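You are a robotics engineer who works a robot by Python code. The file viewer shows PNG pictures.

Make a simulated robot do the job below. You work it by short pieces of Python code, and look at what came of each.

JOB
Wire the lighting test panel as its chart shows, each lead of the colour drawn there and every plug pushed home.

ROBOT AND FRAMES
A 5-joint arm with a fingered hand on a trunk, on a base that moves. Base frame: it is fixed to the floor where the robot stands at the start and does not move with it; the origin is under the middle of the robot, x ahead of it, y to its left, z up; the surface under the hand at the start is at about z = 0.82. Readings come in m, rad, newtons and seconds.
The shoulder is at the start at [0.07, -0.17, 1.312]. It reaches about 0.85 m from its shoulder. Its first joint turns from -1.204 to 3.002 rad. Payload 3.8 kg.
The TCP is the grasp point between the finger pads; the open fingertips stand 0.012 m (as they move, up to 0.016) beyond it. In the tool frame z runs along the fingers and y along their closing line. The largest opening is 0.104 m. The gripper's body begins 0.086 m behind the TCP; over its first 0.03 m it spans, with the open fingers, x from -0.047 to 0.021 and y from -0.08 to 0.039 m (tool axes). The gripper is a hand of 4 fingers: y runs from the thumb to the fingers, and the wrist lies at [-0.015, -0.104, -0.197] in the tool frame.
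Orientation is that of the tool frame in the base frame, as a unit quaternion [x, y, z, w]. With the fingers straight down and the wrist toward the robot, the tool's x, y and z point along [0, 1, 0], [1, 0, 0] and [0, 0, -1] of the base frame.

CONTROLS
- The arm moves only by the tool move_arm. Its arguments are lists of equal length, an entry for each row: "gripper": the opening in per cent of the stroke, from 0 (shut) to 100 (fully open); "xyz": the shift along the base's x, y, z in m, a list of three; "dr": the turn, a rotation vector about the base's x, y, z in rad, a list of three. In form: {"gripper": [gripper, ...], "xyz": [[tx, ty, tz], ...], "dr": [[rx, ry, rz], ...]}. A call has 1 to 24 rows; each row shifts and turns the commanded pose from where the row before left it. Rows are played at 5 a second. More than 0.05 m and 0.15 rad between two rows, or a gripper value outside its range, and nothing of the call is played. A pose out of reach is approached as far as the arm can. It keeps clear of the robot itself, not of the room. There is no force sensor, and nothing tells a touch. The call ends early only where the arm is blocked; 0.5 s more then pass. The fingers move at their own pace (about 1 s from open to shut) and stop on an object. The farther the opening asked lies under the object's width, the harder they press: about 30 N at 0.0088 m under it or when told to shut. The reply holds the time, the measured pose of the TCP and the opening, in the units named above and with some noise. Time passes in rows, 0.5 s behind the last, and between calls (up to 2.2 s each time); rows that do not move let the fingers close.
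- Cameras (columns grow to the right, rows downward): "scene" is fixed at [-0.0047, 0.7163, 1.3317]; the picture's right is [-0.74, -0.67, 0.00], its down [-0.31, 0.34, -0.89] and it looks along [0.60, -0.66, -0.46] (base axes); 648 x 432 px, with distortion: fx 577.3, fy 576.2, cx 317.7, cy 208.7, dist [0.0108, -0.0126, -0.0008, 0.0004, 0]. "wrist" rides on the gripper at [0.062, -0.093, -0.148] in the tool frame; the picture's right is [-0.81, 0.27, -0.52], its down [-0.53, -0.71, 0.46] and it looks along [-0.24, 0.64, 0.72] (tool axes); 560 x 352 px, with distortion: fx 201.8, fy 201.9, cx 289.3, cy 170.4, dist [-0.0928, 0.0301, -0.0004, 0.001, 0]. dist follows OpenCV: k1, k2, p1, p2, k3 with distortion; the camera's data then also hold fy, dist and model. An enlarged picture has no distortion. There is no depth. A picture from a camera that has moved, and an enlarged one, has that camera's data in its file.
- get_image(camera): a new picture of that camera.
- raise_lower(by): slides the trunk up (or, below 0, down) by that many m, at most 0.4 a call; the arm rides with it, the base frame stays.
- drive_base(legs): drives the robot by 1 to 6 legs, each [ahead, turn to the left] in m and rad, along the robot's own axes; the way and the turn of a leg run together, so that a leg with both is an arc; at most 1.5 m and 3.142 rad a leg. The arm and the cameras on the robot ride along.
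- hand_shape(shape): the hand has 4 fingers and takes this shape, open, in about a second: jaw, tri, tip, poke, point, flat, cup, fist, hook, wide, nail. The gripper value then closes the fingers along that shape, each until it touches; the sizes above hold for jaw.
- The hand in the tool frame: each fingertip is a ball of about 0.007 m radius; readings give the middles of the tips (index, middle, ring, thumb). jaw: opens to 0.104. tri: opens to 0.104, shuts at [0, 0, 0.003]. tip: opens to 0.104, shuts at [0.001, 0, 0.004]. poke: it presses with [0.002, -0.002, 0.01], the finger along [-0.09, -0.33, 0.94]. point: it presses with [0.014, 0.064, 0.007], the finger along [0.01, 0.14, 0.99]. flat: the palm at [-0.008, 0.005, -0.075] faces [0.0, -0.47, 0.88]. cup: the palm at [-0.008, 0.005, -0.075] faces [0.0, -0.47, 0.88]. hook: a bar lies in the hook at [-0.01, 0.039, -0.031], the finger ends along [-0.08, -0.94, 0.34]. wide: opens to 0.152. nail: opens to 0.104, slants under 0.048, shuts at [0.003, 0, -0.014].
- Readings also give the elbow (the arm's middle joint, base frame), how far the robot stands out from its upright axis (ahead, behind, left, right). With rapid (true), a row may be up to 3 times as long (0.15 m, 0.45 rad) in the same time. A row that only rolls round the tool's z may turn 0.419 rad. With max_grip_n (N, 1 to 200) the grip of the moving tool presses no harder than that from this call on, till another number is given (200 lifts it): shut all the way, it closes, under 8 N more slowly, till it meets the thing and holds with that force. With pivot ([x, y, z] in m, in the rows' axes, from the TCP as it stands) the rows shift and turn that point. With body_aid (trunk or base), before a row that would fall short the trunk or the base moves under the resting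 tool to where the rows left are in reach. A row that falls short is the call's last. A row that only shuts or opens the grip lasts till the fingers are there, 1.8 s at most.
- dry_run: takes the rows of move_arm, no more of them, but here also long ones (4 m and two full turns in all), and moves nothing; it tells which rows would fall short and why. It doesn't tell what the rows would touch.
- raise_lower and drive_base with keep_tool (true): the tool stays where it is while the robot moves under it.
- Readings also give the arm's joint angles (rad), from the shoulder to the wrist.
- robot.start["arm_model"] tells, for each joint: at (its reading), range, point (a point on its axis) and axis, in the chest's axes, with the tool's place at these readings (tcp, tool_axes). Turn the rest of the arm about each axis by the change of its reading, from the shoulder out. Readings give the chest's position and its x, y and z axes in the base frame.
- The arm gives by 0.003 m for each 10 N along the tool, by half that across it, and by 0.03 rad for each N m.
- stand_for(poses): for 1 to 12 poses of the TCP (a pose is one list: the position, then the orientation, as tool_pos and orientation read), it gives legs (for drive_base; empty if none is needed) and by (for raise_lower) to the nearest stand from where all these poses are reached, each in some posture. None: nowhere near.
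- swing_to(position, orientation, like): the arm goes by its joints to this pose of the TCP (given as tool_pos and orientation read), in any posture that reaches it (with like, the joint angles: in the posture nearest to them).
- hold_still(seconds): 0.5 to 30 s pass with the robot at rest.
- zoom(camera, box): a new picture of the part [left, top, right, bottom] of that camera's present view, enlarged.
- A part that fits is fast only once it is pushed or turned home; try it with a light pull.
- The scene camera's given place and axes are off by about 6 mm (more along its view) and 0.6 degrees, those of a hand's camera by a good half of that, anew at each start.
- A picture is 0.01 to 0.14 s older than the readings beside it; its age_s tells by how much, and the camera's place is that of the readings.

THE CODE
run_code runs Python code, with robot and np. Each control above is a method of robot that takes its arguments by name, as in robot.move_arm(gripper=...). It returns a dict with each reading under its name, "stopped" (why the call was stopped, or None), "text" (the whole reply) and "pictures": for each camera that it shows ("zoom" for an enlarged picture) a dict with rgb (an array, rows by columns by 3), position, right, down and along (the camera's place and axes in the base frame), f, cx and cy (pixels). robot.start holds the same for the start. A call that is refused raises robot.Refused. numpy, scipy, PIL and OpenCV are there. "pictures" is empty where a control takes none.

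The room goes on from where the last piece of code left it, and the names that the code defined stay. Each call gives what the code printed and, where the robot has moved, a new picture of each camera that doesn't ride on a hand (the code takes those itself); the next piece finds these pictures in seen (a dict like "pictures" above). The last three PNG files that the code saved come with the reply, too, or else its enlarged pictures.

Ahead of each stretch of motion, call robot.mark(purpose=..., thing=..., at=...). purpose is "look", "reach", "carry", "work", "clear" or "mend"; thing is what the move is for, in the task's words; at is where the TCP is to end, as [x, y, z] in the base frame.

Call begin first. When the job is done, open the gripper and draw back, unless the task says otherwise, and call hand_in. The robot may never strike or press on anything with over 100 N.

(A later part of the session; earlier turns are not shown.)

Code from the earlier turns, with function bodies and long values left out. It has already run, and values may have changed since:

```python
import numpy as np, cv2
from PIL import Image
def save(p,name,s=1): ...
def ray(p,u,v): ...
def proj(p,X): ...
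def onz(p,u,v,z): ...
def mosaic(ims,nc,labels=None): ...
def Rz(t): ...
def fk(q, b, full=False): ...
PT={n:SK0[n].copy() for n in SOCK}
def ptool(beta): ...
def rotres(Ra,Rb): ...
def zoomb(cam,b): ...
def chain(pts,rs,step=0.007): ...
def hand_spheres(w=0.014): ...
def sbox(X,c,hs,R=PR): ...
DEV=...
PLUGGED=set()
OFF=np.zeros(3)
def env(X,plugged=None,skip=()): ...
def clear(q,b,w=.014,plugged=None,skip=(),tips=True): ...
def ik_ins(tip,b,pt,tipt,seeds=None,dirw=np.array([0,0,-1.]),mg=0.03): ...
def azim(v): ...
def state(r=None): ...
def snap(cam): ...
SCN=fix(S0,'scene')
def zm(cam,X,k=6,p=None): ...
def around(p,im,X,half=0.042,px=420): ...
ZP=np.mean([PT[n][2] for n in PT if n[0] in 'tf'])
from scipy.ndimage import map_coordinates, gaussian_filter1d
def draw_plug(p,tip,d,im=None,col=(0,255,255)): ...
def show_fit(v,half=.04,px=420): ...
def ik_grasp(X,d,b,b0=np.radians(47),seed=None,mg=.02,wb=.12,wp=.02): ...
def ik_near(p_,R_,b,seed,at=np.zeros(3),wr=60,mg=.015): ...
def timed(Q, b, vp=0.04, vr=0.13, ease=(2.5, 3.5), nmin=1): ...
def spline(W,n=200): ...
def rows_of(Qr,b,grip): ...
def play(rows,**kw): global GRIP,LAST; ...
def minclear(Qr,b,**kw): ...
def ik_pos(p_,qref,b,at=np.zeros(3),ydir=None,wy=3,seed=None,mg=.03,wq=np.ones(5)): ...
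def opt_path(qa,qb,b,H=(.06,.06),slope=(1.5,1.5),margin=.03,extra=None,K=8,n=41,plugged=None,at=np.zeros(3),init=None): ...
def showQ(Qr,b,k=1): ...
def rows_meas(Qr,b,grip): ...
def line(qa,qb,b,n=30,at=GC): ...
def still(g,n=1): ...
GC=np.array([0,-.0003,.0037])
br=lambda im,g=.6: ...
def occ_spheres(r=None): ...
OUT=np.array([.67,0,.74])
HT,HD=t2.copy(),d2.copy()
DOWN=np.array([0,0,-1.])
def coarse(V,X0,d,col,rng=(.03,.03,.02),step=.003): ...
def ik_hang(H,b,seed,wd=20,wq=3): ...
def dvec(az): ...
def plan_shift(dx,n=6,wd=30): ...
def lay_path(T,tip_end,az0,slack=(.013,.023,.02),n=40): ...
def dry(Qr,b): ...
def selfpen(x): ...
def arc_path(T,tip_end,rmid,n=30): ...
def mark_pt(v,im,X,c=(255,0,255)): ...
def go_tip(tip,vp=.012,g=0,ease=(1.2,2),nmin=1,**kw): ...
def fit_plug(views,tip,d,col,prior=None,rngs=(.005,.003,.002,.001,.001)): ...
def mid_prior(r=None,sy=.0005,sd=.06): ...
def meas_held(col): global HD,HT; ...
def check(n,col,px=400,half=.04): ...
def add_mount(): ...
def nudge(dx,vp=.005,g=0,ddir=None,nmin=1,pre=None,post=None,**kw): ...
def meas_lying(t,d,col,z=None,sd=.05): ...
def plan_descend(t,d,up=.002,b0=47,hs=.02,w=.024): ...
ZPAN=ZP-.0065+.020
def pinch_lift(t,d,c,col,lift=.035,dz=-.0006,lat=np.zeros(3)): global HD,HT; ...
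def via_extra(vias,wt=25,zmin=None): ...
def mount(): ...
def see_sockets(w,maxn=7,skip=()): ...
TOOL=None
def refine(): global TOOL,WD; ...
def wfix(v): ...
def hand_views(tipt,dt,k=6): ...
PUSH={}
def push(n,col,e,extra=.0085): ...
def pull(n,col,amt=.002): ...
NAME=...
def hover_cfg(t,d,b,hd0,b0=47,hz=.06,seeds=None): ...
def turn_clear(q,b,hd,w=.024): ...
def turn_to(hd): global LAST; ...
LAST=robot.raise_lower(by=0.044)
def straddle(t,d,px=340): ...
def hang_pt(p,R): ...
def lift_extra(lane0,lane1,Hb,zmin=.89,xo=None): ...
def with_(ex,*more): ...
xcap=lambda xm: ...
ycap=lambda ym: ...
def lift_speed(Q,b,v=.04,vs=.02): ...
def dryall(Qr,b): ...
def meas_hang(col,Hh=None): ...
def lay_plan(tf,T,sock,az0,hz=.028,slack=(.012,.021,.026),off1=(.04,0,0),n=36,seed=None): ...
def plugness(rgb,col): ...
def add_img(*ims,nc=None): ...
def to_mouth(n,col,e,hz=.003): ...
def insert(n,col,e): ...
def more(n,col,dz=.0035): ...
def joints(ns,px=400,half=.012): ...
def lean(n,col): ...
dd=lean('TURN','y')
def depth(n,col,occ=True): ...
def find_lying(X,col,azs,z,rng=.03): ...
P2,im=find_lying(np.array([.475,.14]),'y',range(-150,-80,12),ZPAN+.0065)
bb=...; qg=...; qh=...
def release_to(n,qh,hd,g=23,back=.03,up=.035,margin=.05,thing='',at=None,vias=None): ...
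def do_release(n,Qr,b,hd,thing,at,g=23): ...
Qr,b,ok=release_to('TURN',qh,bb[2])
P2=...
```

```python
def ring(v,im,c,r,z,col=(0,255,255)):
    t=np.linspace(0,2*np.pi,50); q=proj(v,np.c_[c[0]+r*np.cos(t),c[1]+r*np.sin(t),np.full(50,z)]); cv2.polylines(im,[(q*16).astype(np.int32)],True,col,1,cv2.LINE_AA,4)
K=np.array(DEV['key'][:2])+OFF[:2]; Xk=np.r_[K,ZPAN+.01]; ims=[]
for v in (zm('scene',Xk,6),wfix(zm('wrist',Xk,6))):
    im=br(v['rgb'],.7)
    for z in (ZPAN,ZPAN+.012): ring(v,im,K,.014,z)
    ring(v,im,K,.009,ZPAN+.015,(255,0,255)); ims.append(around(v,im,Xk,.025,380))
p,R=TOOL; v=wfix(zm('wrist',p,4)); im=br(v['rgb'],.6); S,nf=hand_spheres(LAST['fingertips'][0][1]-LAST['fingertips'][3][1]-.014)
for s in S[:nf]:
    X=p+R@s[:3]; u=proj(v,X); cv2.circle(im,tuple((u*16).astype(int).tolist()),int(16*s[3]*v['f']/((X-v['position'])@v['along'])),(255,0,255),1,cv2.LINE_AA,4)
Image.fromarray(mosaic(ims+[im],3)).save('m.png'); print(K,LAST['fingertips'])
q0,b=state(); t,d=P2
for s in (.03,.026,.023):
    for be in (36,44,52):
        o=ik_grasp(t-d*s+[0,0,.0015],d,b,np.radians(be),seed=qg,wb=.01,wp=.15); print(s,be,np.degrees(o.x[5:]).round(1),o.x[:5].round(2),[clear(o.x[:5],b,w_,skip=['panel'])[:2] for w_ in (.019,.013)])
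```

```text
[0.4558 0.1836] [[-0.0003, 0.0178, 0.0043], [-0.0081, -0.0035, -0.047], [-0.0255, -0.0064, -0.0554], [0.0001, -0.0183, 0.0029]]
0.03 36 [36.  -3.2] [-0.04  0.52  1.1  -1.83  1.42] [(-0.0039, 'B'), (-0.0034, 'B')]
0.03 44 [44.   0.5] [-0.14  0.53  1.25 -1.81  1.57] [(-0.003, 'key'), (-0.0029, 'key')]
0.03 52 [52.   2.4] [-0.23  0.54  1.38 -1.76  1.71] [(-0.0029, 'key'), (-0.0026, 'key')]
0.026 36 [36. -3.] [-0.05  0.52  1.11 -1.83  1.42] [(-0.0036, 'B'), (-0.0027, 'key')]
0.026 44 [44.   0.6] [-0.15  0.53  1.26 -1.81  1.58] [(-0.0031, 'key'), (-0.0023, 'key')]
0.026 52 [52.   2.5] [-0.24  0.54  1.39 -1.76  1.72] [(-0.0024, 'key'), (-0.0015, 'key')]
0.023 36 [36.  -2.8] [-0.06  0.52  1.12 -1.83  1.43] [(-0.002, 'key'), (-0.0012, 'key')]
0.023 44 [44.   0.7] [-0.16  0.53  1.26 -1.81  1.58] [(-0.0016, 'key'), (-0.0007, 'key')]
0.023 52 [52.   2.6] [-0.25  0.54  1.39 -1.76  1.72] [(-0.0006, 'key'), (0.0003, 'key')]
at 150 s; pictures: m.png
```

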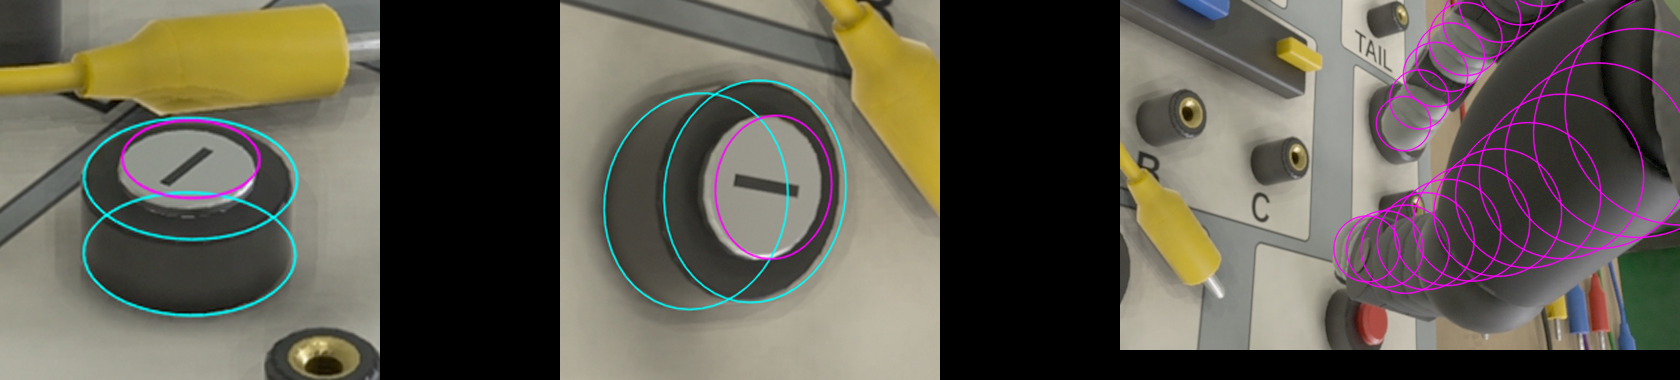

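```python
DEV['key']=(.458,.1825,.014,.0125); DEV['key2']=(.458,.1825,.009,.0142)
def hand_spheres(w=0.014):
    a=w/2
    S=chain([(.001,a+.0065,.004),(.003,a+.014,-.011),(.005,.022+a*.6,-.032),(.008,.032,-.078)],[.007,.008,.009,.011])
    S+=chain([(0,-a-.0072,.003),(0,-a-.016,-.017),(0,-.028-a*.4,-.049),(0,-.026,-.09)],[.008,.0095,.0115,.018])
    nf=len(S)
    S+=chain([(-.008,-.003,-.052),(-.009,.004,-.036),(-.01,.033,-.031),(-.01,.032,-.078)],[.007,.008,.009,.011])
    S+=chain([(-.025,-.006,-.06),(-.026,-.002,-.043),(-.028,.025,-.037),(-.028,.026,-.08)],[.007,.008,.009,.011])
    for x in (0.005,-0.03): S+=chain([(x,.025,-.085),(x*.6-.006,-.045,-.12)],[.016,.026],.02)
    S+=chain([(-.015,-.061,-.134),(-.015,-.1045,-.197)],[.042,.045],.02)
    S+=[np.array([.066,-.103,-.160,.023])]
    return np.array(S),nf
K=np.array(DEV['can'][:2])+OFF[:2]; Xk=np.r_[K,ZPAN+.012]; v=zm('scene',Xk,6); im=v['rgb'].copy()
for z in (ZPAN,ZPAN+.024): ring(v,im,K,.014,z)
Image.fromarray(around(v,im,Xk,.028,380)).save('m.png')
for s in (.03,.026,.023):
    o=ik_grasp(t-d*s+[0,0,.002],d,b,np.radians(46),seed=qg,wb=.02,wp=.1); print(s,np.degrees(o.x[5:]).round(1),[clear(o.x[:5],b,w_,skip=['panel'])[:2] for w_ in (.019,.013)])
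for hd,hh in ((1.542,1.455),(1.542,1.36),(1.3,1.455),(1.1,1.455)):
    bb=np.array([0,0,hd,hh])
    for s in (.023,.03):
        out=[]
        for be in (44,50,56):
            dd=ptool(np.radians(be)); o=ik_ins(PT['FOUT']-[0,0,.0134],bb,dd,GC+dd*s,[np.array([-.2,.6,1.1,0,1.8])]); out.append((round(azim(fk(o.x,bb)[1][:,2])),)+clear(o.x,bb,.012,skip=['FOUT'])[:2])
        print(hd,hh,s,out)
```

```text
0.03 [46.   1.1] [(-0.003, 'key'), (-0.0026, 'key')]
0.026 [46.   1.3] [(-0.002, 'key'), (-0.0011, 'key')]
0.023 [46.   1.4] [(-0.0, 'key'), (0.0008, 'key')]
1.542 1.455 0.023 [(118, 0.0014, 'can'), (119, -0.0037, 'can'), (119, -0.0089, 'can')]
1.542 1.455 0.03 [(119, 0.0084, 'can'), (119, 0.0033, 'can'), (120, -0.0019, 'can')]
1.542 1.36 0.023 [(125, 0.0014, 'can'), (128, -0.0037, 'can'), (129, -0.0089, 'can')]
1.542 1.36 0.03 [(126, 0.0084, 'can'), (129, 0.0033, 'can'), (130, -0.0019, 'can')]
1.3 1.455 0.023 [(106, 0.0024, 'can'), (106, -0.0014, 'can'), (106, -0.0033, 'can')]
1.3 1.455 0.03 [(106, 0.009, 'can'), (106, 0.0044, 'can'), (106, 0.0001, 'can')]
1.1 1.455 0.023 [(102, 0.0046, 'can'), (100, 0.0029, 'can'), (99, 0.0027, 'can')]
1.1 1.455 0.03 [(102, 0.0105, 'can'), (100, 0.0073, 'can'), (99, 0.0049, 'can')]
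at 150 s; pictures: m.png
```

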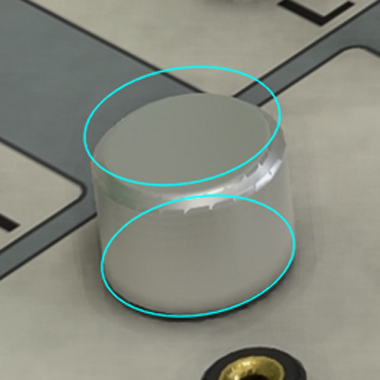

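```python
DEV['can']=(.527,.371,.014,.020); GS=.0225
q0,b=state(); X=t-d*GS+[0,0,.0018]; o=ik_grasp(X,d,b,np.radians(44),seed=qg,wb=.02,wp=.1); qg=o.x[:5]; print(np.degrees(o.x[5:])); p1,R1=fk(qg,b)
qa=ik_pos(X+[0,0,.016],qg,b,at=GC,ydir=R1[:,1],wy=8)
Qr=timed(line(q0,qa,b,20),b,.018,.1,(1.5,2)); play(rows_meas(Qr,b,17)); print(LAST['fingertips']); c=straddle(t,d,380)
```

```text
[43.99    0.7577]
t 151.4 stop None p [0.4711 0.1526 0.8697] w 0.015 q [-0.134  0.539  1.271 -1.888  1.532] b [ 0.0005 -0.0001  1.5414  1.4546] model err [-1.  -1.4  0.3] [-2.7  1.3 -1.3]
[[0.0014, 0.0143, 0.0042], [-0.0092, -0.0032, -0.0467], [-0.0253, -0.0067, -0.056], [0.0, -0.0181, 0.003]]
refine ['KOUT', 'KIN', 'FUSE', 'VP'] cost 1.4 tool-reading mm [ 0.9  1.  -0.7]
centre along/side/up mm [-4.6 -0.9 17.2] tips z [0.8651 0.8664] w 0.015
at 151 s; pictures: scene, m.png
```

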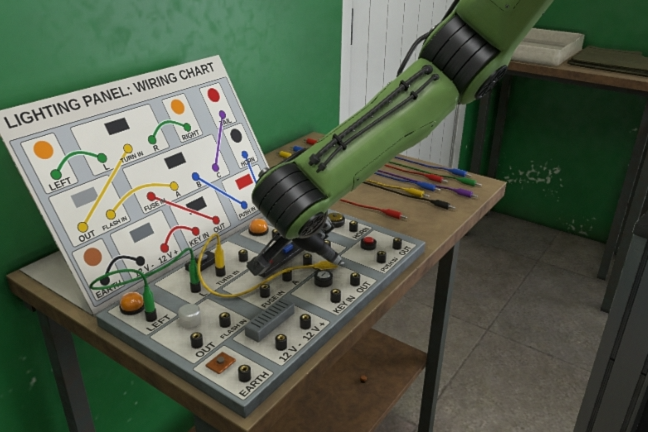

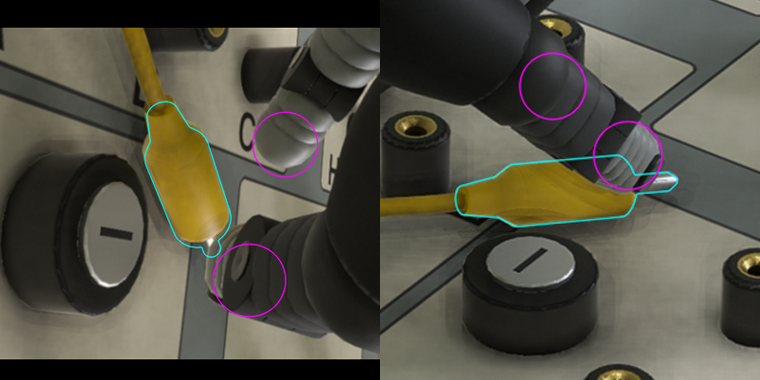

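```python
def final_down(t,d,c,up=.0018,g=None,b0=44):
    q0,b=state(); p,R=fk(q0,b); ft=np.array(LAST['fingertips']); m=(ft[0]+ft[3])/2; X=p+R@m-c+[0,0,up]
    o=ik_grasp(X+R@(GC-m),d,b,np.radians(b0),seed=q0,wb=.03,wp=.05); print(np.degrees(o.x[5:]))
    Qr=timed(line(q0,o.x[:5],b,10),b,.007,.06,(1.2,1.5)); play(rows_of(Qr,b,GRIP if g is None else g)); print(LAST['fingertips']); return straddle(t,d,380)
c=final_down(t,d,c)
```

```text
[43.8944  0.8846]
t 152.7 stop None p [0.4717 0.1517 0.8537] w 0.015 q [-0.161  0.531  1.269 -1.813  1.587] b [ 0.0004 -0.0002  1.5414  1.4546] model err [-1.2  0.1 -0.8] [ 0.9  2.3 -0.9]
[[0.0014, 0.0143, 0.0042], [-0.0092, -0.0032, -0.0467], [-0.0253, -0.0067, -0.056], [0.0, -0.0181, 0.003]]
refine ['KOUT', 'KIN', 'FUSE', 'VP'] cost 1.4 tool-reading mm [0.6 0.7 0.3]
centre along/side/up mm [-0.8 -0.2  2.1] tips z [0.8499 0.8512] w 0.015
at 153 s; pictures: scene, m.png
```

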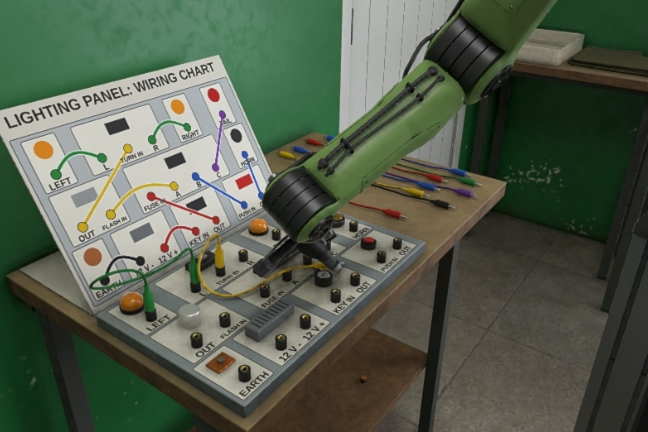

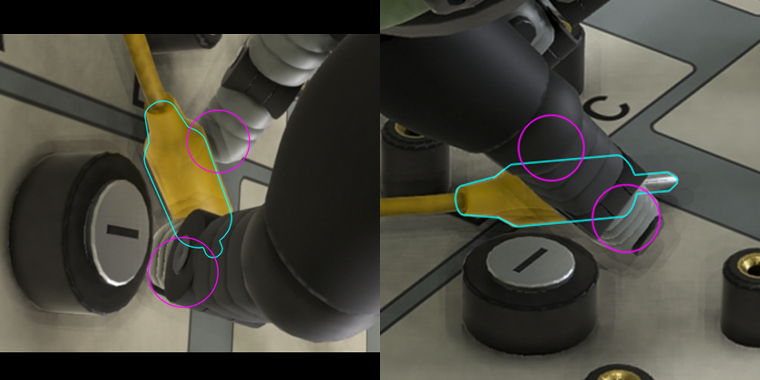

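```python
robot.mark(purpose='carry',thing='second plug of the first yellow lead to socket OUT of the flasher',at=[.48,.39,.90])
pinch_lift(t,d,c,'y',dz=-.0003,lat=np.array([.003,0,0])); GS=.030
def plan_carry2(n,vias,hz=.028,seed=(-.2,.65,1.1,0,1.85)):
    q0,b=state(); o=ik_ins(PT[n]+[0,0,hz],b,HD,HT,[np.array(seed)]); q1=o.x; o2=ik_ins(PT[n]-[0,0,.0134],b,HD,HT,[q1]); print('end',round(o.cost,1),q1.round(2),'az',round(azim(fk(q1,b)[1][:,2])),'home',round(o2.cost,1),clear(o2.x,b,.012,skip=[n]))
    Q=opt_path(q0,q1,b,H=(.05,.05),slope=(1,1),margin=.04,K=9,extra=via_extra([(a,np.array(x)) for a,x in vias],30))
    Qr=timed(Q,b,.04,.14,(2,3)); t=dryall(Qr,b); mc=minclear(Qr,b); showQ(Qr,b,3); print(len(Qr),t,mc); return Qr,b,'every row' in t and o.cost<1 and mc[2][0]>.008
Qr,b,ok=plan_carry2('FOUT',[(.4,[.525,.27,1.01]),(.72,[.515,.385,.99])])
```

```text
t 154.0 stop None p [0.4715 0.1517 0.8536] w 0.0073 q [-0.161  0.529  1.269 -1.813  1.587] b [ 0.0004 -0.0002  1.5414  1.4546] model err [-0.2  0.1 -0.3] [ 0.9  0.3 -0.6]
[0.0018 0.0113 0.004 ] [ 0.0003 -0.0103  0.0022]
t 155.3 stop None p [0.4756 0.1519 0.8886] w 0.0071 q [-0.155  0.562  1.34  -1.963  1.564] b [ 0.0004 -0.0002  1.5414  1.4546] model err [ 0.2  0.1 -0.3] [-0.2  0.7  0.4]
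refine ['B', 'KOUT', 'A', 'KIN', 'FUSE', 'RIGHT', 'VP'] cost 1.4 tool-reading mm [ 0.  -0.1  0.1]
held [-0.0146  0.0008  0.022 ] [-0.7259 -0.009   0.6878] beta 46.5 out 3.0 s 24.4 y 0.5 [(43, 0.11, [0.2, 0.0]), (76, 0.06, [0.0, -0.1])]
[0.0018, 0.0113, 0.004] [0.0003, -0.0103, 0.0022]
end 0.0 [-0.38  0.72  1.27  0.03  1.87] az 122 home 0.0 (0.0037, 'can', [-0.028, 0.025, -0.037])
[[ 0.489  0.172  0.912 -0.211  0.615  1.496 -1.946  1.566]
 [ 0.519  0.234  0.973 -0.353  0.787  1.823 -1.791  1.591]
 [ 0.527  0.308  1.003 -0.45   0.94   1.924 -1.435  1.648]
 [ 0.517  0.378  0.985 -0.464  0.959  1.772 -0.871  1.736]
 [ 0.497  0.394  0.936 -0.423  0.822  1.464 -0.272  1.826]
 [ 0.484  0.388  0.909 -0.377  0.724  1.268  0.027  1.87 ]]
18 every row is in reach (0, 18, (0.0285, 'key', [0.0, -0.014, 0.003]))
at 156 s; pictures: scene, m.png
```

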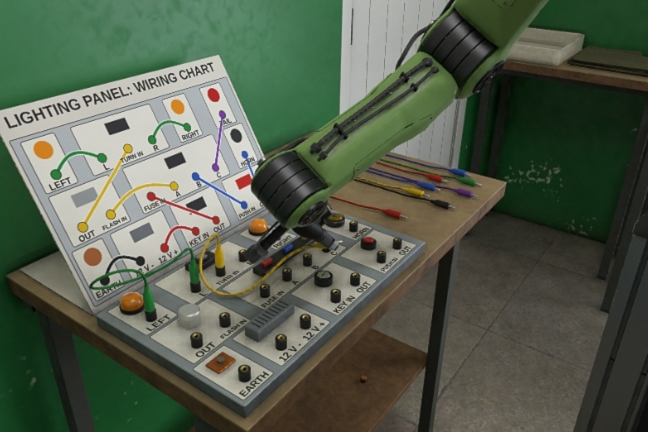

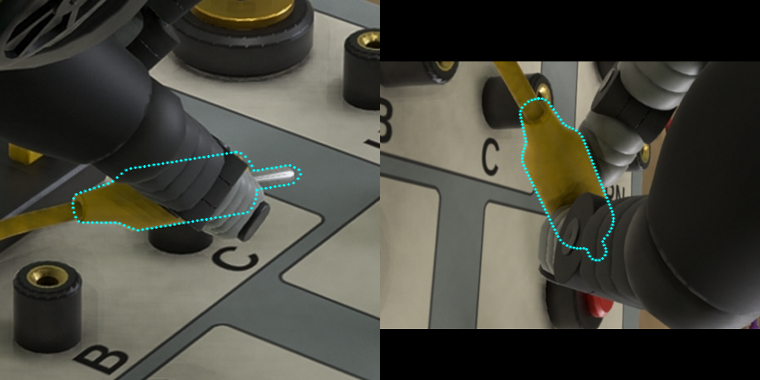

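```python
def push(n,col,e,extra=.0105,backoff=.0012):
    robot.mark(purpose='work',thing='plug home into socket '+NAME[n],at=[float(x) for x in np.array(LAST['tool_pos'])-[0,0,e[2]+.0134]])
    z0=np.mean([LAST['tool_pos'][2],TOOL[0][2]]); dz=e[2]+.0134+extra; q0,b=state(); p,R,pts=fk(q0,b,True); tip=p+R@HT; dd=R@HD+(DOWN-TOOL[1]@HD)*.6
    u=pts[1]-p; u[2]=0; u/=np.linalg.norm(u)
    q1=ik_ins(tip-[e[0],e[1],e[2]+.001],b,HD,HT,[q0],dirw=dd,mg=.01).x; q2=ik_ins(tip-[e[0],e[1],e[2]+.007],b,HD,HT,[q1],dirw=dd,mg=.01).x; o=ik_ins(tip-[e[0],e[1],dz]+u*backoff,b,HD,HT,[q2],dirw=dd,mg=.01)
    if o.cost>.5: print('IK cost',o.cost)
    Q=np.r_[line(q0,q1,b,5,HT),line(q1,q2,b,4,HT)[1:],line(q2,o.x,b,10,HT)[1:]]; Qr=timed(Q,b,.0045,.04,(1.2,1.2)); play(rows_of(Qr,b,0))
    v,dp=depth(n,col); moved=z0-LAST['tool_pos'][2]; PUSH[n]=dz-moved; print('hand moved',round(moved*1000,1),'of',round(dz*1000,1),LAST['fingertips'][0],LAST['fingertips'][3])
    Image.fromarray(show_fit(v,.04,380)).save('m.png'); return dp
if ok:
    play(rows_meas(Qr,b,0)); e=check('FOUT','y',350); add_img(zm('scene',np.array([.52,.36,.89]),2.6)['rgb'])
```

```text
t 159.5 stop None p [0.483  0.3868 0.9102] w 0.0 q [-0.382  0.728  1.276  0.023  1.873] b [ 0.0005 -0.0003  1.5414  1.4546] model err [ 0.1 -0.8  0.5] [-1.9 -1.   0.2]
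refine ['FLASH', 'EARTH'] cost 1.1 tool-reading mm [-0.2  0.5 -0.3]
held [-0.0146  0.0011  0.022 ] [-0.7259 -0.0004  0.6878] beta 46.5 out 3.1 s 24.0 y 0.4 [(0, 0.0, [-0.0, -0.0]), (0, 0.0, [-0.0, -0.0])]
tip-FOUT [-0.4 -0.7 29.3] dir [ 0.008  0.001 -1.   ] tips [0.0023, 0.0048, 0.0044] [-0.0009, -0.0033, 0.0022]
at 160 s; pictures: scene, m.png
```

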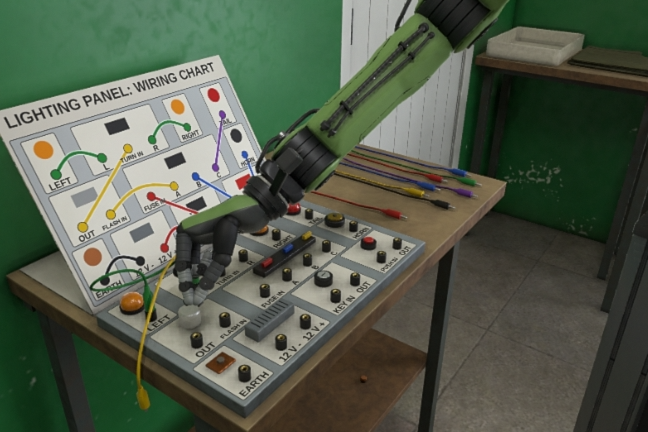

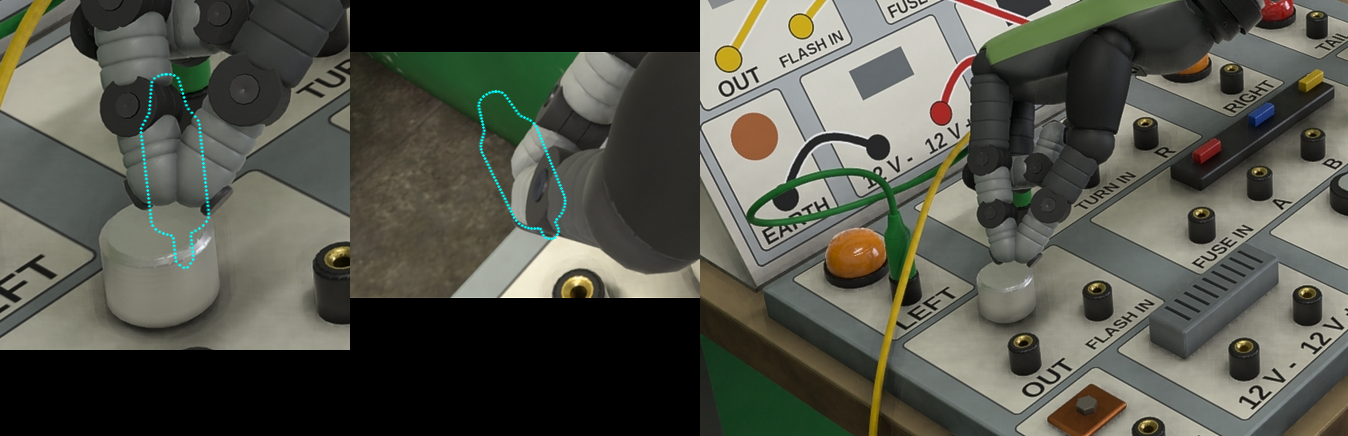

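```python
s=snap('scene'); v=zoomb('scene',[70,300,250,432]); w=snap('wrist')
Image.fromarray(mosaic([v['rgb'],cv2.resize(w['rgb'],None,fx=1.24,fy=1.24,interpolation=cv2.INTER_CUBIC)],2)).save('m.png')
```

```text
at 160 s; pictures: m.png
```

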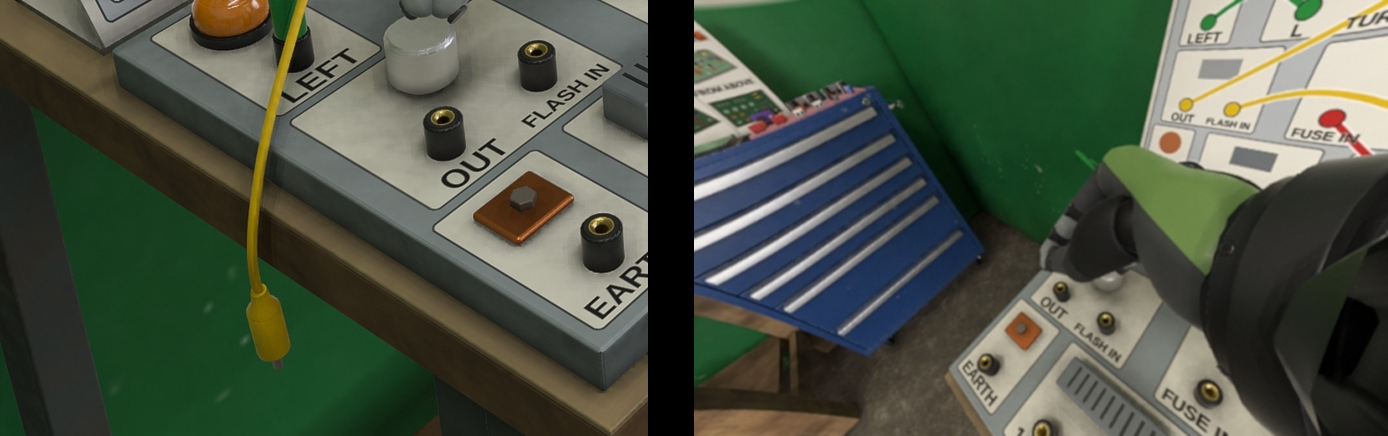

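```python
o_,rd=ray(v,268,330); 
for dist in (.66,.70,.74,.78): print(dist,o_+rd*dist)
print('table edge top',[onz(v,*q,ZP-.0065) for q in ((20,50),(200,178),(420,335),(560,430))]); print('panel edge',[onz(v,*q,ZPAN) for q in ((117,55),(272,152),(604,352))])
best=None
vz=zm('scene',o_+rd*.73,6)
for dist in (.68,.74):
  for dd in ([0,0,-1],[-.1,.3,-1],[.3,-.1,-1]):
    dd=np.array(dd,float); dd/=np.linalg.norm(dd); X0=o_+rd*dist+dd*.026
    t2,d2,info=fit_plug([vz],X0,dd,'y',None,rngs=(.005,.004,.003,.002,.001,.001)); print(t2,d2,np.linalg.norm(t2-d2*.026-o_).round(3),info)
Image.fromarray(show_fit(vz,.05,500)).save('m.png')
```

```text
0.66 [0.4213 0.505  0.8724]
0.7 [0.4472 0.4927 0.8446]
0.74 [0.4731 0.4803 0.8167]
0.78 [0.499  0.4679 0.7889]
table edge top [array([0.6831, 0.4656, 0.8196]), array([0.5572, 0.4561, 0.8196]), array([0.4293, 0.4467, 0.8196]), array([0.3613, 0.4403, 0.8196])]
panel edge [array([0.6244, 0.45  , 0.8396]), array([0.5279, 0.4398, 0.8396]), array([0.361 , 0.4198, 0.8396])]
[0.4431 0.4939 0.8368] [ 0.3958 -0.1997 -0.8964] 0.678 [(62, 0.22, [-0.0, -0.0])]
[0.4377 0.4951 0.8401] [ 0.329  -0.181  -0.9268] 0.672 [(66, 0.1, [0.0, -0.0])]
[0.4456 0.4915 0.8321] [ 0.3456 -0.1867 -0.9196] 0.684 [(86, 0.18, [0.0, -0.0])]
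[0.4852 0.4725 0.7867] [ 0.2702 -0.1789 -0.946 ] 0.748 [(99, 0.25, [-0.0, -0.0])]
[0.4811 0.4744 0.7913] [ 0.2772 -0.1838 -0.9431] 0.741 [(96, 0.24, [0.0, -0.0])]
[0.4903 0.4703 0.7809] [ 0.2626 -0.1737 -0.9491] 0.756 [(113, 0.26, [-0.0, 0.0])]
at 160 s; pictures: m.png
```

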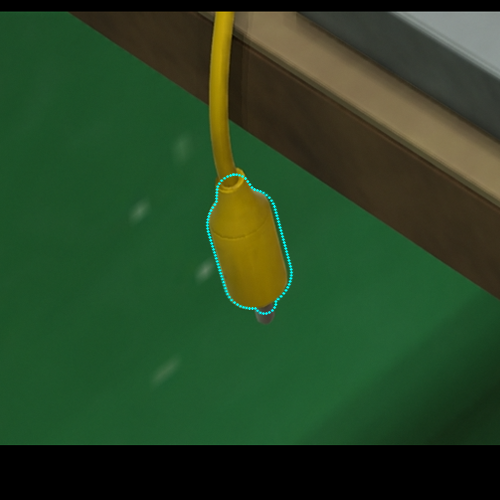

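```python
hsv=cv2.cvtColor(vz['rgb'].astype(np.float32)/255,cv2.COLOR_RGB2HSV); a_,d_=vz['_pose']; u=proj(vz,a_-d_*.026).astype(int); print(hsv[u[1],u[0]-34:u[0]+36:6].round(2))
_env=env
def env(X,plugged=None,skip=()):
    D=_env(X,plugged,skip)
    if 'table' not in skip: D['table']=sbox(X,np.array([.650,.0545,ZP-.0065-.02]),np.array([.268,.415,.02]),Rz(np.radians(4.6)))
    return D
print([ (np.array([.650,.0545,0])+Rz(np.radians(4.6))@[a,c,0])[:2] for a in (-.268,.268) for c in (-.415,.415)], onz(SCN,506,182,.8196),onz(SCN,7,275,.8196),onz(SCN,248,436,.8196))
q0,b=state(); dY=np.array([0.05,0.12,-1.]); dY/=np.linalg.norm(dY); tY=np.array([.472,.481,.818])+dY*.026
for var,seeds in ((-1,[np.array([0,.5,.6,0,-1.5]),np.array([0,.5,.9,-.5,-2.2])]),):
  for hd,hh in ((1.541,1.455),(1.541,1.40),(1.2,1.40),(1.0,1.36)):
    bb=np.array([0,0,hd,hh]); out=[]
    for be in (35,45):
        dd=np.array([-var*np.sin(np.radians(be)),0,np.cos(np.radians(be))]); o=ik_ins(tY,bb,dd,GC+dd*.03,seeds,dirw=dY); o2=ik_ins(PT['FOUT']-[0,0,.0134],bb,dd,GC+dd*.03,[o.x])
        print(hd,hh,be,round(o.cost,1),o.x.round(2),round(azim(fk(o.x,bb)[1][:,2])),clear(o.x,bb,.026),'| ins',round(o2.cost,1),round(azim(fk(o2.x,bb)[1][:,2])),clear(o2.x,bb,.02,skip=['FOUT'])[:2])
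Image.fromarray(np.zeros((8,8,3),np.uint8)).save('m.png')
```

```text
[[62.69  0.62  0.42]
 [50.18  0.89  0.48]
 [50.16  0.92  0.52]
 [49.33  0.96  0.55]
 [49.44  0.98  0.57]
 [48.86  0.98  0.56]
 [49.36  0.98  0.56]
 [48.7   1.    0.54]
 [48.81  0.98  0.54]
 [48.    0.95  0.52]
 [47.59  0.91  0.5 ]
 [95.    0.6   0.31]]
[array([ 0.4161, -0.3807]), array([0.3496, 0.4467]), array([ 0.9504, -0.3377]), array([0.8839, 0.4897])] [ 0.4362 -0.3655  0.8196] [0.8455 0.4818 0.8196] [0.3421 0.4334 0.8196]
1.541 1.455 35 0.0 [ 0.1   0.4   0.84 -0.03 -0.38] 24 (-0.0034, 'table', [0.0, -0.02, 0.003]) | ins 0.0 12 (0.0215, 'can')
1.541 1.455 45 0.0 [ 0.11  0.39  0.73  0.21 -0.61] 32 (-0.0035, 'panel', [0.0, -0.031, -0.033]) | ins 0.0 27 (0.0179, 'can')
1.541 1.4 35 0.0 [-0.02  0.47  1.19 -0.27 -0.29] 24 (-0.0035, 'table', [0.0, -0.02, 0.003]) | ins 0.0 9 (0.0221, 'can')
1.541 1.4 45 0.0 [-0.05  0.47  1.13 -0.04 -0.52] 33 (-0.0037, 'panel', [0.0, -0.031, -0.033]) | ins 0.0 29 (0.0176, 'can')
1.2 1.4 35 0.0 [ 0.29  0.12  0.99 -0.3  -0.71] 17 (-0.0038, 'table', [0.0, -0.02, 0.003]) | ins 0.0 4 (0.0227, 'FLASH')
1.2 1.4 45 0.0 [ 0.26  0.11  0.95 -0.11 -0.9 ] 22 (-0.0037, 'table', [0.0, -0.023, -0.004]) | ins 0.0 13 (0.0213, 'can')
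1.0 1.36 35 0.0 [ 0.37 -0.07  1.03 -0.41 -0.93] 16 (-0.0038, 'table', [0.0, -0.02, 0.003]) | ins 0.0 4 (0.0227, 'FLASH')
1.0 1.36 45 0.0 [ 0.33 -0.08  1.   -0.23 -1.1 ] 19 (-0.0037, 'table', [0.0, -0.023, -0.004]) | ins 0.0 11 (0.0219, 'can')
at 160 s; pictures: m.png
```

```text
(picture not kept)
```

```python
def env(X,plugged=None,skip=()):
    D=_env(X,plugged,skip)
    if 'table' not in skip: D['table']=sbox(X,np.array([.647,.0545,ZP-.0065-.02]),np.array([.266,.4095,.02]),Rz(np.radians(4.6)))
    return D
ddm=np.array([np.sin(np.radians(42)),0,np.cos(np.radians(42))])
qg=ik_ins(tY,b,ddm,GC+ddm*.03,[np.array([.1,.4,.8,.1,-.5])],dirw=dY).x; pg,Rg=fk(qg,b)
qh=ik_near(pg-Rg[:,2]*.045+[0,.008,.035],Rg,b,qg); print(qg,qh,fk(qh,b)[0],np.degrees(rotres(fk(qh,b)[1],Rg)),clear(qg,b,.022))
Q=opt_path(q0,qh,b,H=(.04,.03),slope=(2,1),margin=.055,extra=lambda t,Q,p,R:selfpen(Q)*60); Qr=timed(Q,b,.04,.145,(2,3)); showQ(Qr,b,3); t=dryall(Qr,b); print(len(Qr),t,minclear(Qr,b,w=.024))
if 'every row' in t:
    robot.mark(purpose='mend',thing='slipped plug of the first yellow lead',at=[float(x) for x in pg])
    play(rows_meas(Qr,b,[10,26,23,23])); w=refine()
    V=[zm('scene',tY-dY*.026,5),wfix(zm('wrist',tY-dY*.026,3.5,w))]
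    Image.fromarray(mosaic([draw_plug(v,tY,dY) for v in V],2)).save('m.png')
```

```text
[ 0.1006  0.395   0.7781  0.1307 -0.5428] [-0.1123  0.4593  1.3115 -0.2127 -0.4402] [0.4404 0.4711 0.8898] [-0.9512  1.3285  1.6189] (-0.0008, 'panel', [0.0, -0.03, -0.033])
[[ 0.481  0.39   0.917 -0.392  0.749  1.306  0.027  1.756]
 [ 0.477  0.405  0.935 -0.39   0.784  1.373  0.025  1.374]
 [ 0.469  0.425  0.938 -0.337  0.745  1.407 -0.011  0.91 ]
 [ 0.461  0.447  0.93  -0.26   0.654  1.41  -0.071  0.39 ]
 [ 0.448  0.464  0.904 -0.163  0.522  1.355 -0.162 -0.168]
 [ 0.44   0.471  0.89  -0.112  0.459  1.312 -0.213 -0.44 ]]
18 every row is in reach (0, 18, (0.0385, 'L', [-0.03, 0.025, -0.085]))
t 163.5 stop None p [0.4404 0.4715 0.89  ] w 0.0246 q [-0.11   0.457  1.307 -0.209 -0.442] b [ 0.0003 -0.0003  1.5414  1.4546] model err [ 0.7 -0.1  0.9] [-1.2  1.9 -0.8]
refine ['FOUT', 'EARTH'] cost 1.3 tool-reading mm [ 0.  -0.3 -0.5]
at 164 s; pictures: scene, m.png
```

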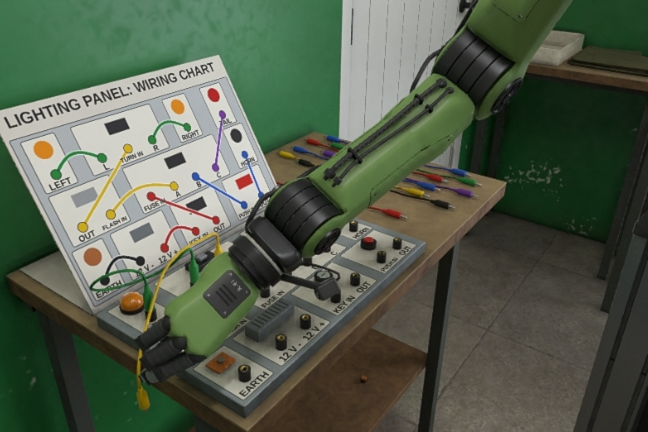

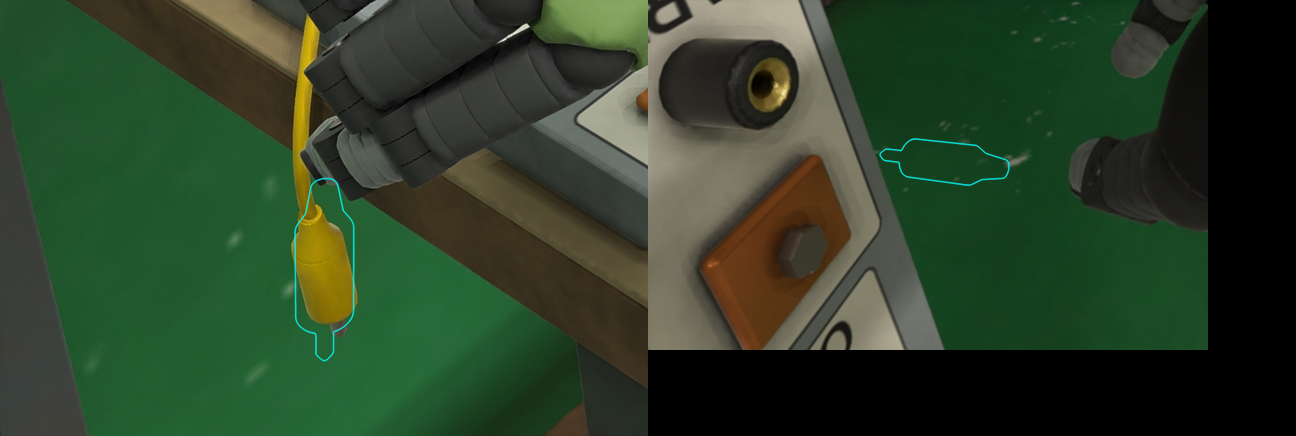

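```python
w=wfix(snap('wrist')); im=cv2.resize(br(w['rgb'],.7),None,fx=2,fy=2,interpolation=cv2.INTER_CUBIC)
for dist in np.arange(.62,.90,.03):
    u=proj(w,o_+rd*dist)*2+.5; cv2.circle(im,tuple(u.astype(int).tolist()),3,(0,255,255),1); cv2.putText(im,'%.2f'%dist,tuple((u+[4,-4]).astype(int).tolist()),0,.4,(0,255,255))
Image.fromarray(im).save('m.png')
```

```text
at 164 s; pictures: m.png
```

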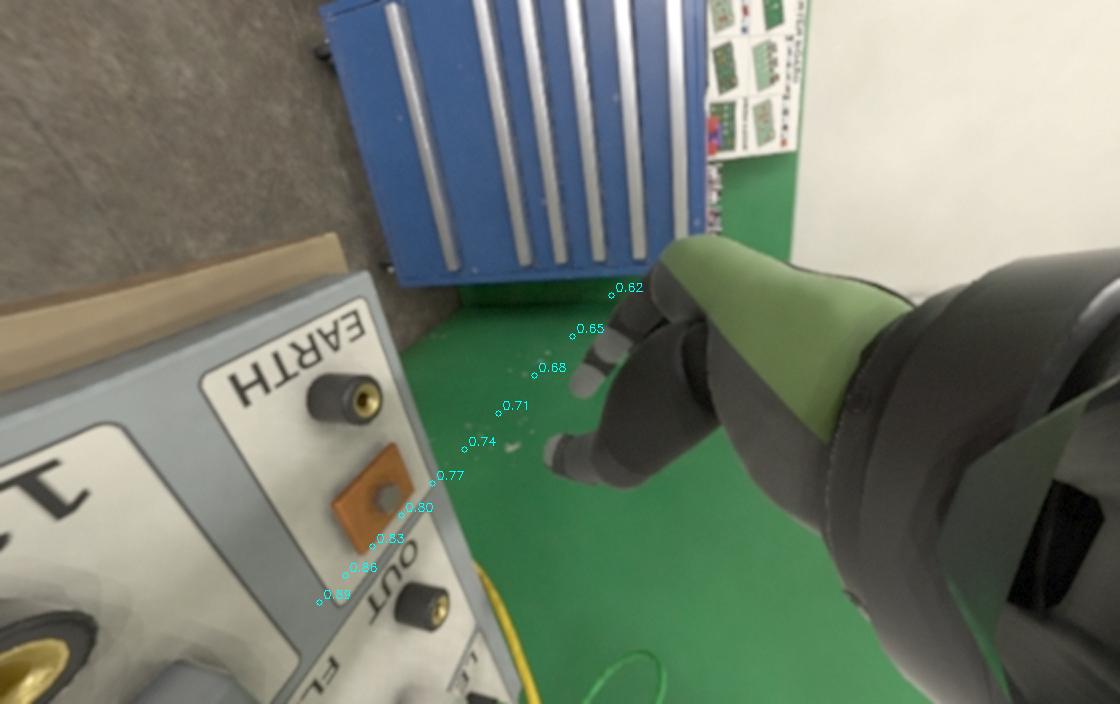

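```python
v0=zoomb('scene',[100,230,260,432]); save(v0,'m0.png')
pl=plugness(v0['rgb'],'y'); vw=wfix(zoomb('wrist',[215,262,305,352])); plw=plugness(vw['rgb'],'y')
# centre line in the wrist picture, row by row
pts=[]
for r_ in range(0,plw.shape[0],12):
    m=plw[r_]>.5
    if 3<m.sum()<40: pts.append((np.where(m)[0].mean(),r_))
from scipy.ndimage import distance_transform_edt
dt=distance_transform_edt(pl>.5); C3=[]
for u in pts:
    o2,r2=ray(vw,*u); s=np.arange(.18,.45,.0003); X=o2+s[:,None]*r2; uv=proj(v0,X); val=map_coordinates(dt,[uv[:,1],uv[:,0]],order=1); 
    if val.max()>1.5: C3.append(X[val.argmax()])
print(np.array(C3))
Image.fromarray(mosaic([v0['rgb'],vw['rgb']],2)).save('m.png')
```

```text
[[0.5242 0.4556 0.7538]
 [0.528  0.4539 0.7523]
 [0.532  0.4523 0.7503]
 [0.5268 0.4484 0.8312]
 [0.5285 0.4463 0.8343]
 [0.5386 0.429  0.8553]
 [0.5402 0.4272 0.8571]
 [0.5412 0.4251 0.859 ]
 [0.5423 0.4233 0.861 ]
 [0.5429 0.4211 0.863 ]
 [0.5442 0.4193 0.8647]
 [0.5454 0.4175 0.8662]
 [0.5474 0.4162 0.8676]
 [0.5472 0.4139 0.8697]
 [0.5485 0.4123 0.8711]
 [0.5496 0.4106 0.8727]
 [0.5505 0.4089 0.8741]
 [0.5517 0.4074 0.8756]
 [0.5528 0.4058 0.8768]]
at 164 s; pictures: m0.png, m.png
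```

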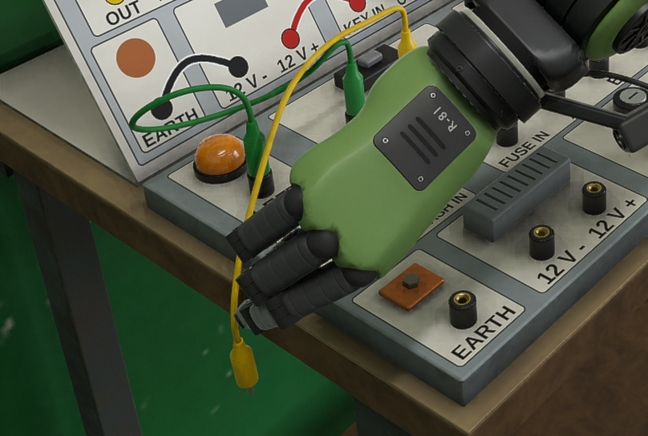

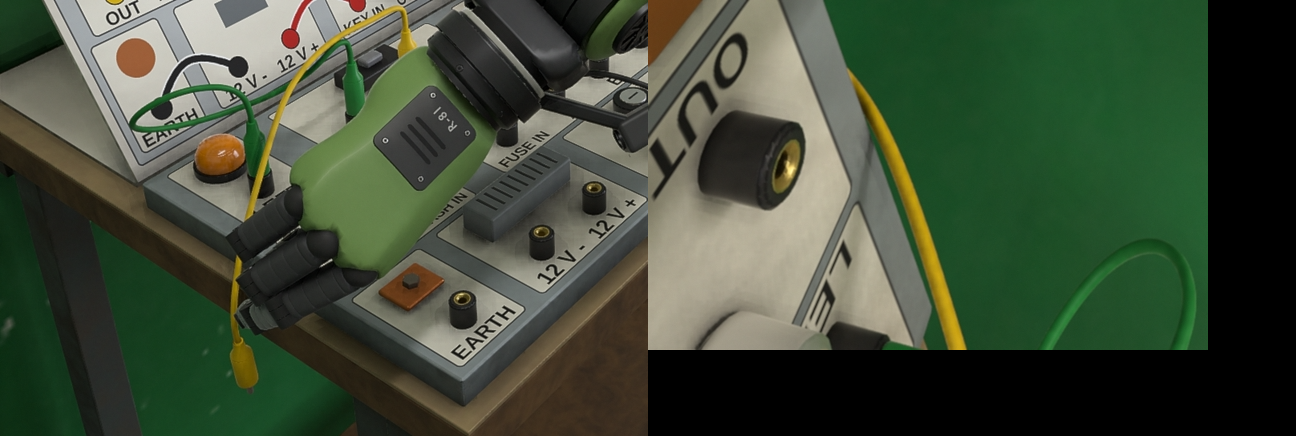

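```python
q0,b=state(); bb=np.array([b[0],b[1],.90,b[3]]); HD=ptool(np.radians(44)); HT=GC+HD*.031-OUT*.0005
qg=ik_ins(PT['TURN']-[0,0,.0134],bb,HD,HT,[np.array([.1,.25,1,-.1,1.4])]).x; pg,Rg=fk(qg,bb); bk=-Rg[:,2]*[1,1,0]; bk/=np.linalg.norm(bk)
qh=ik_near(pg+bk*.04+[0,0,.105],Rg,bb,qg); print(qg,qh,fk(qh,b)[0],clear(qg,bb,.024,skip=['TURN']))
Q=opt_path(q0,qh,b,H=(.04,.0),slope=(2,0),margin=.055,extra=lambda t,Q,p,R:selfpen(Q)*60); Qr=timed(Q,b,.045,.145,(2,3)); t=dryall(Qr,b); tc=turn_clear(qh,b,.9); print(len(Qr),t,minclear(Qr,b,w=.024),tc)
if 'every row' in t and tc[0]>.05:
    robot.mark(purpose='mend',thing='plug of the first yellow lead in TURN IN, to lay the lead again',at=[float(x) for x in pg])
    play(rows_meas(Qr,b,23)); turn_to(.90); w=refine()
    Image.fromarray(mosaic([zm('scene',np.array([.56,.32,.91]),3)['rgb'],w['rgb']],2)).save('m.png')
```

```text
[ 0.1244  0.2404  1.0805 -0.2702  1.3065] [-0.0747  0.3904  1.6391 -0.6341  1.463 ] [0.3262 0.5326 0.9801] (0.0123, 'switch', [0.001, 0.018, 0.004])
18 every row is in reach (0, 18, (0.0438, 'panel', [0.0, -0.019, 0.003])) (0.0748, 'TURN', [0.001, 0.018, 0.004])
t 167.6 stop None p [0.3261 0.5331 0.9794] w 0.0246 q [-0.075  0.387  1.635 -0.63   1.457] b [ 0.0003 -0.0002  1.5414  1.4546] model err [1.  0.8 1.2] [ 0.1  0.4 -2.6]
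t 169.9 stop None p [0.5759 0.237  0.9787] w 0.0246 q [-0.075  0.386  1.634 -0.63   1.456] b [0.0002 0.0001 0.9074 1.4546] model err [-1.1  0.3  1.1] [0.7 1.2 0.5]
refine ['R', 'A', 'FUSE', 'B', 'FLASH', 'FOUT'] cost 0.6 tool-reading mm [1.3 0.7 0. ]
at 170 s; pictures: scene, m.png
```

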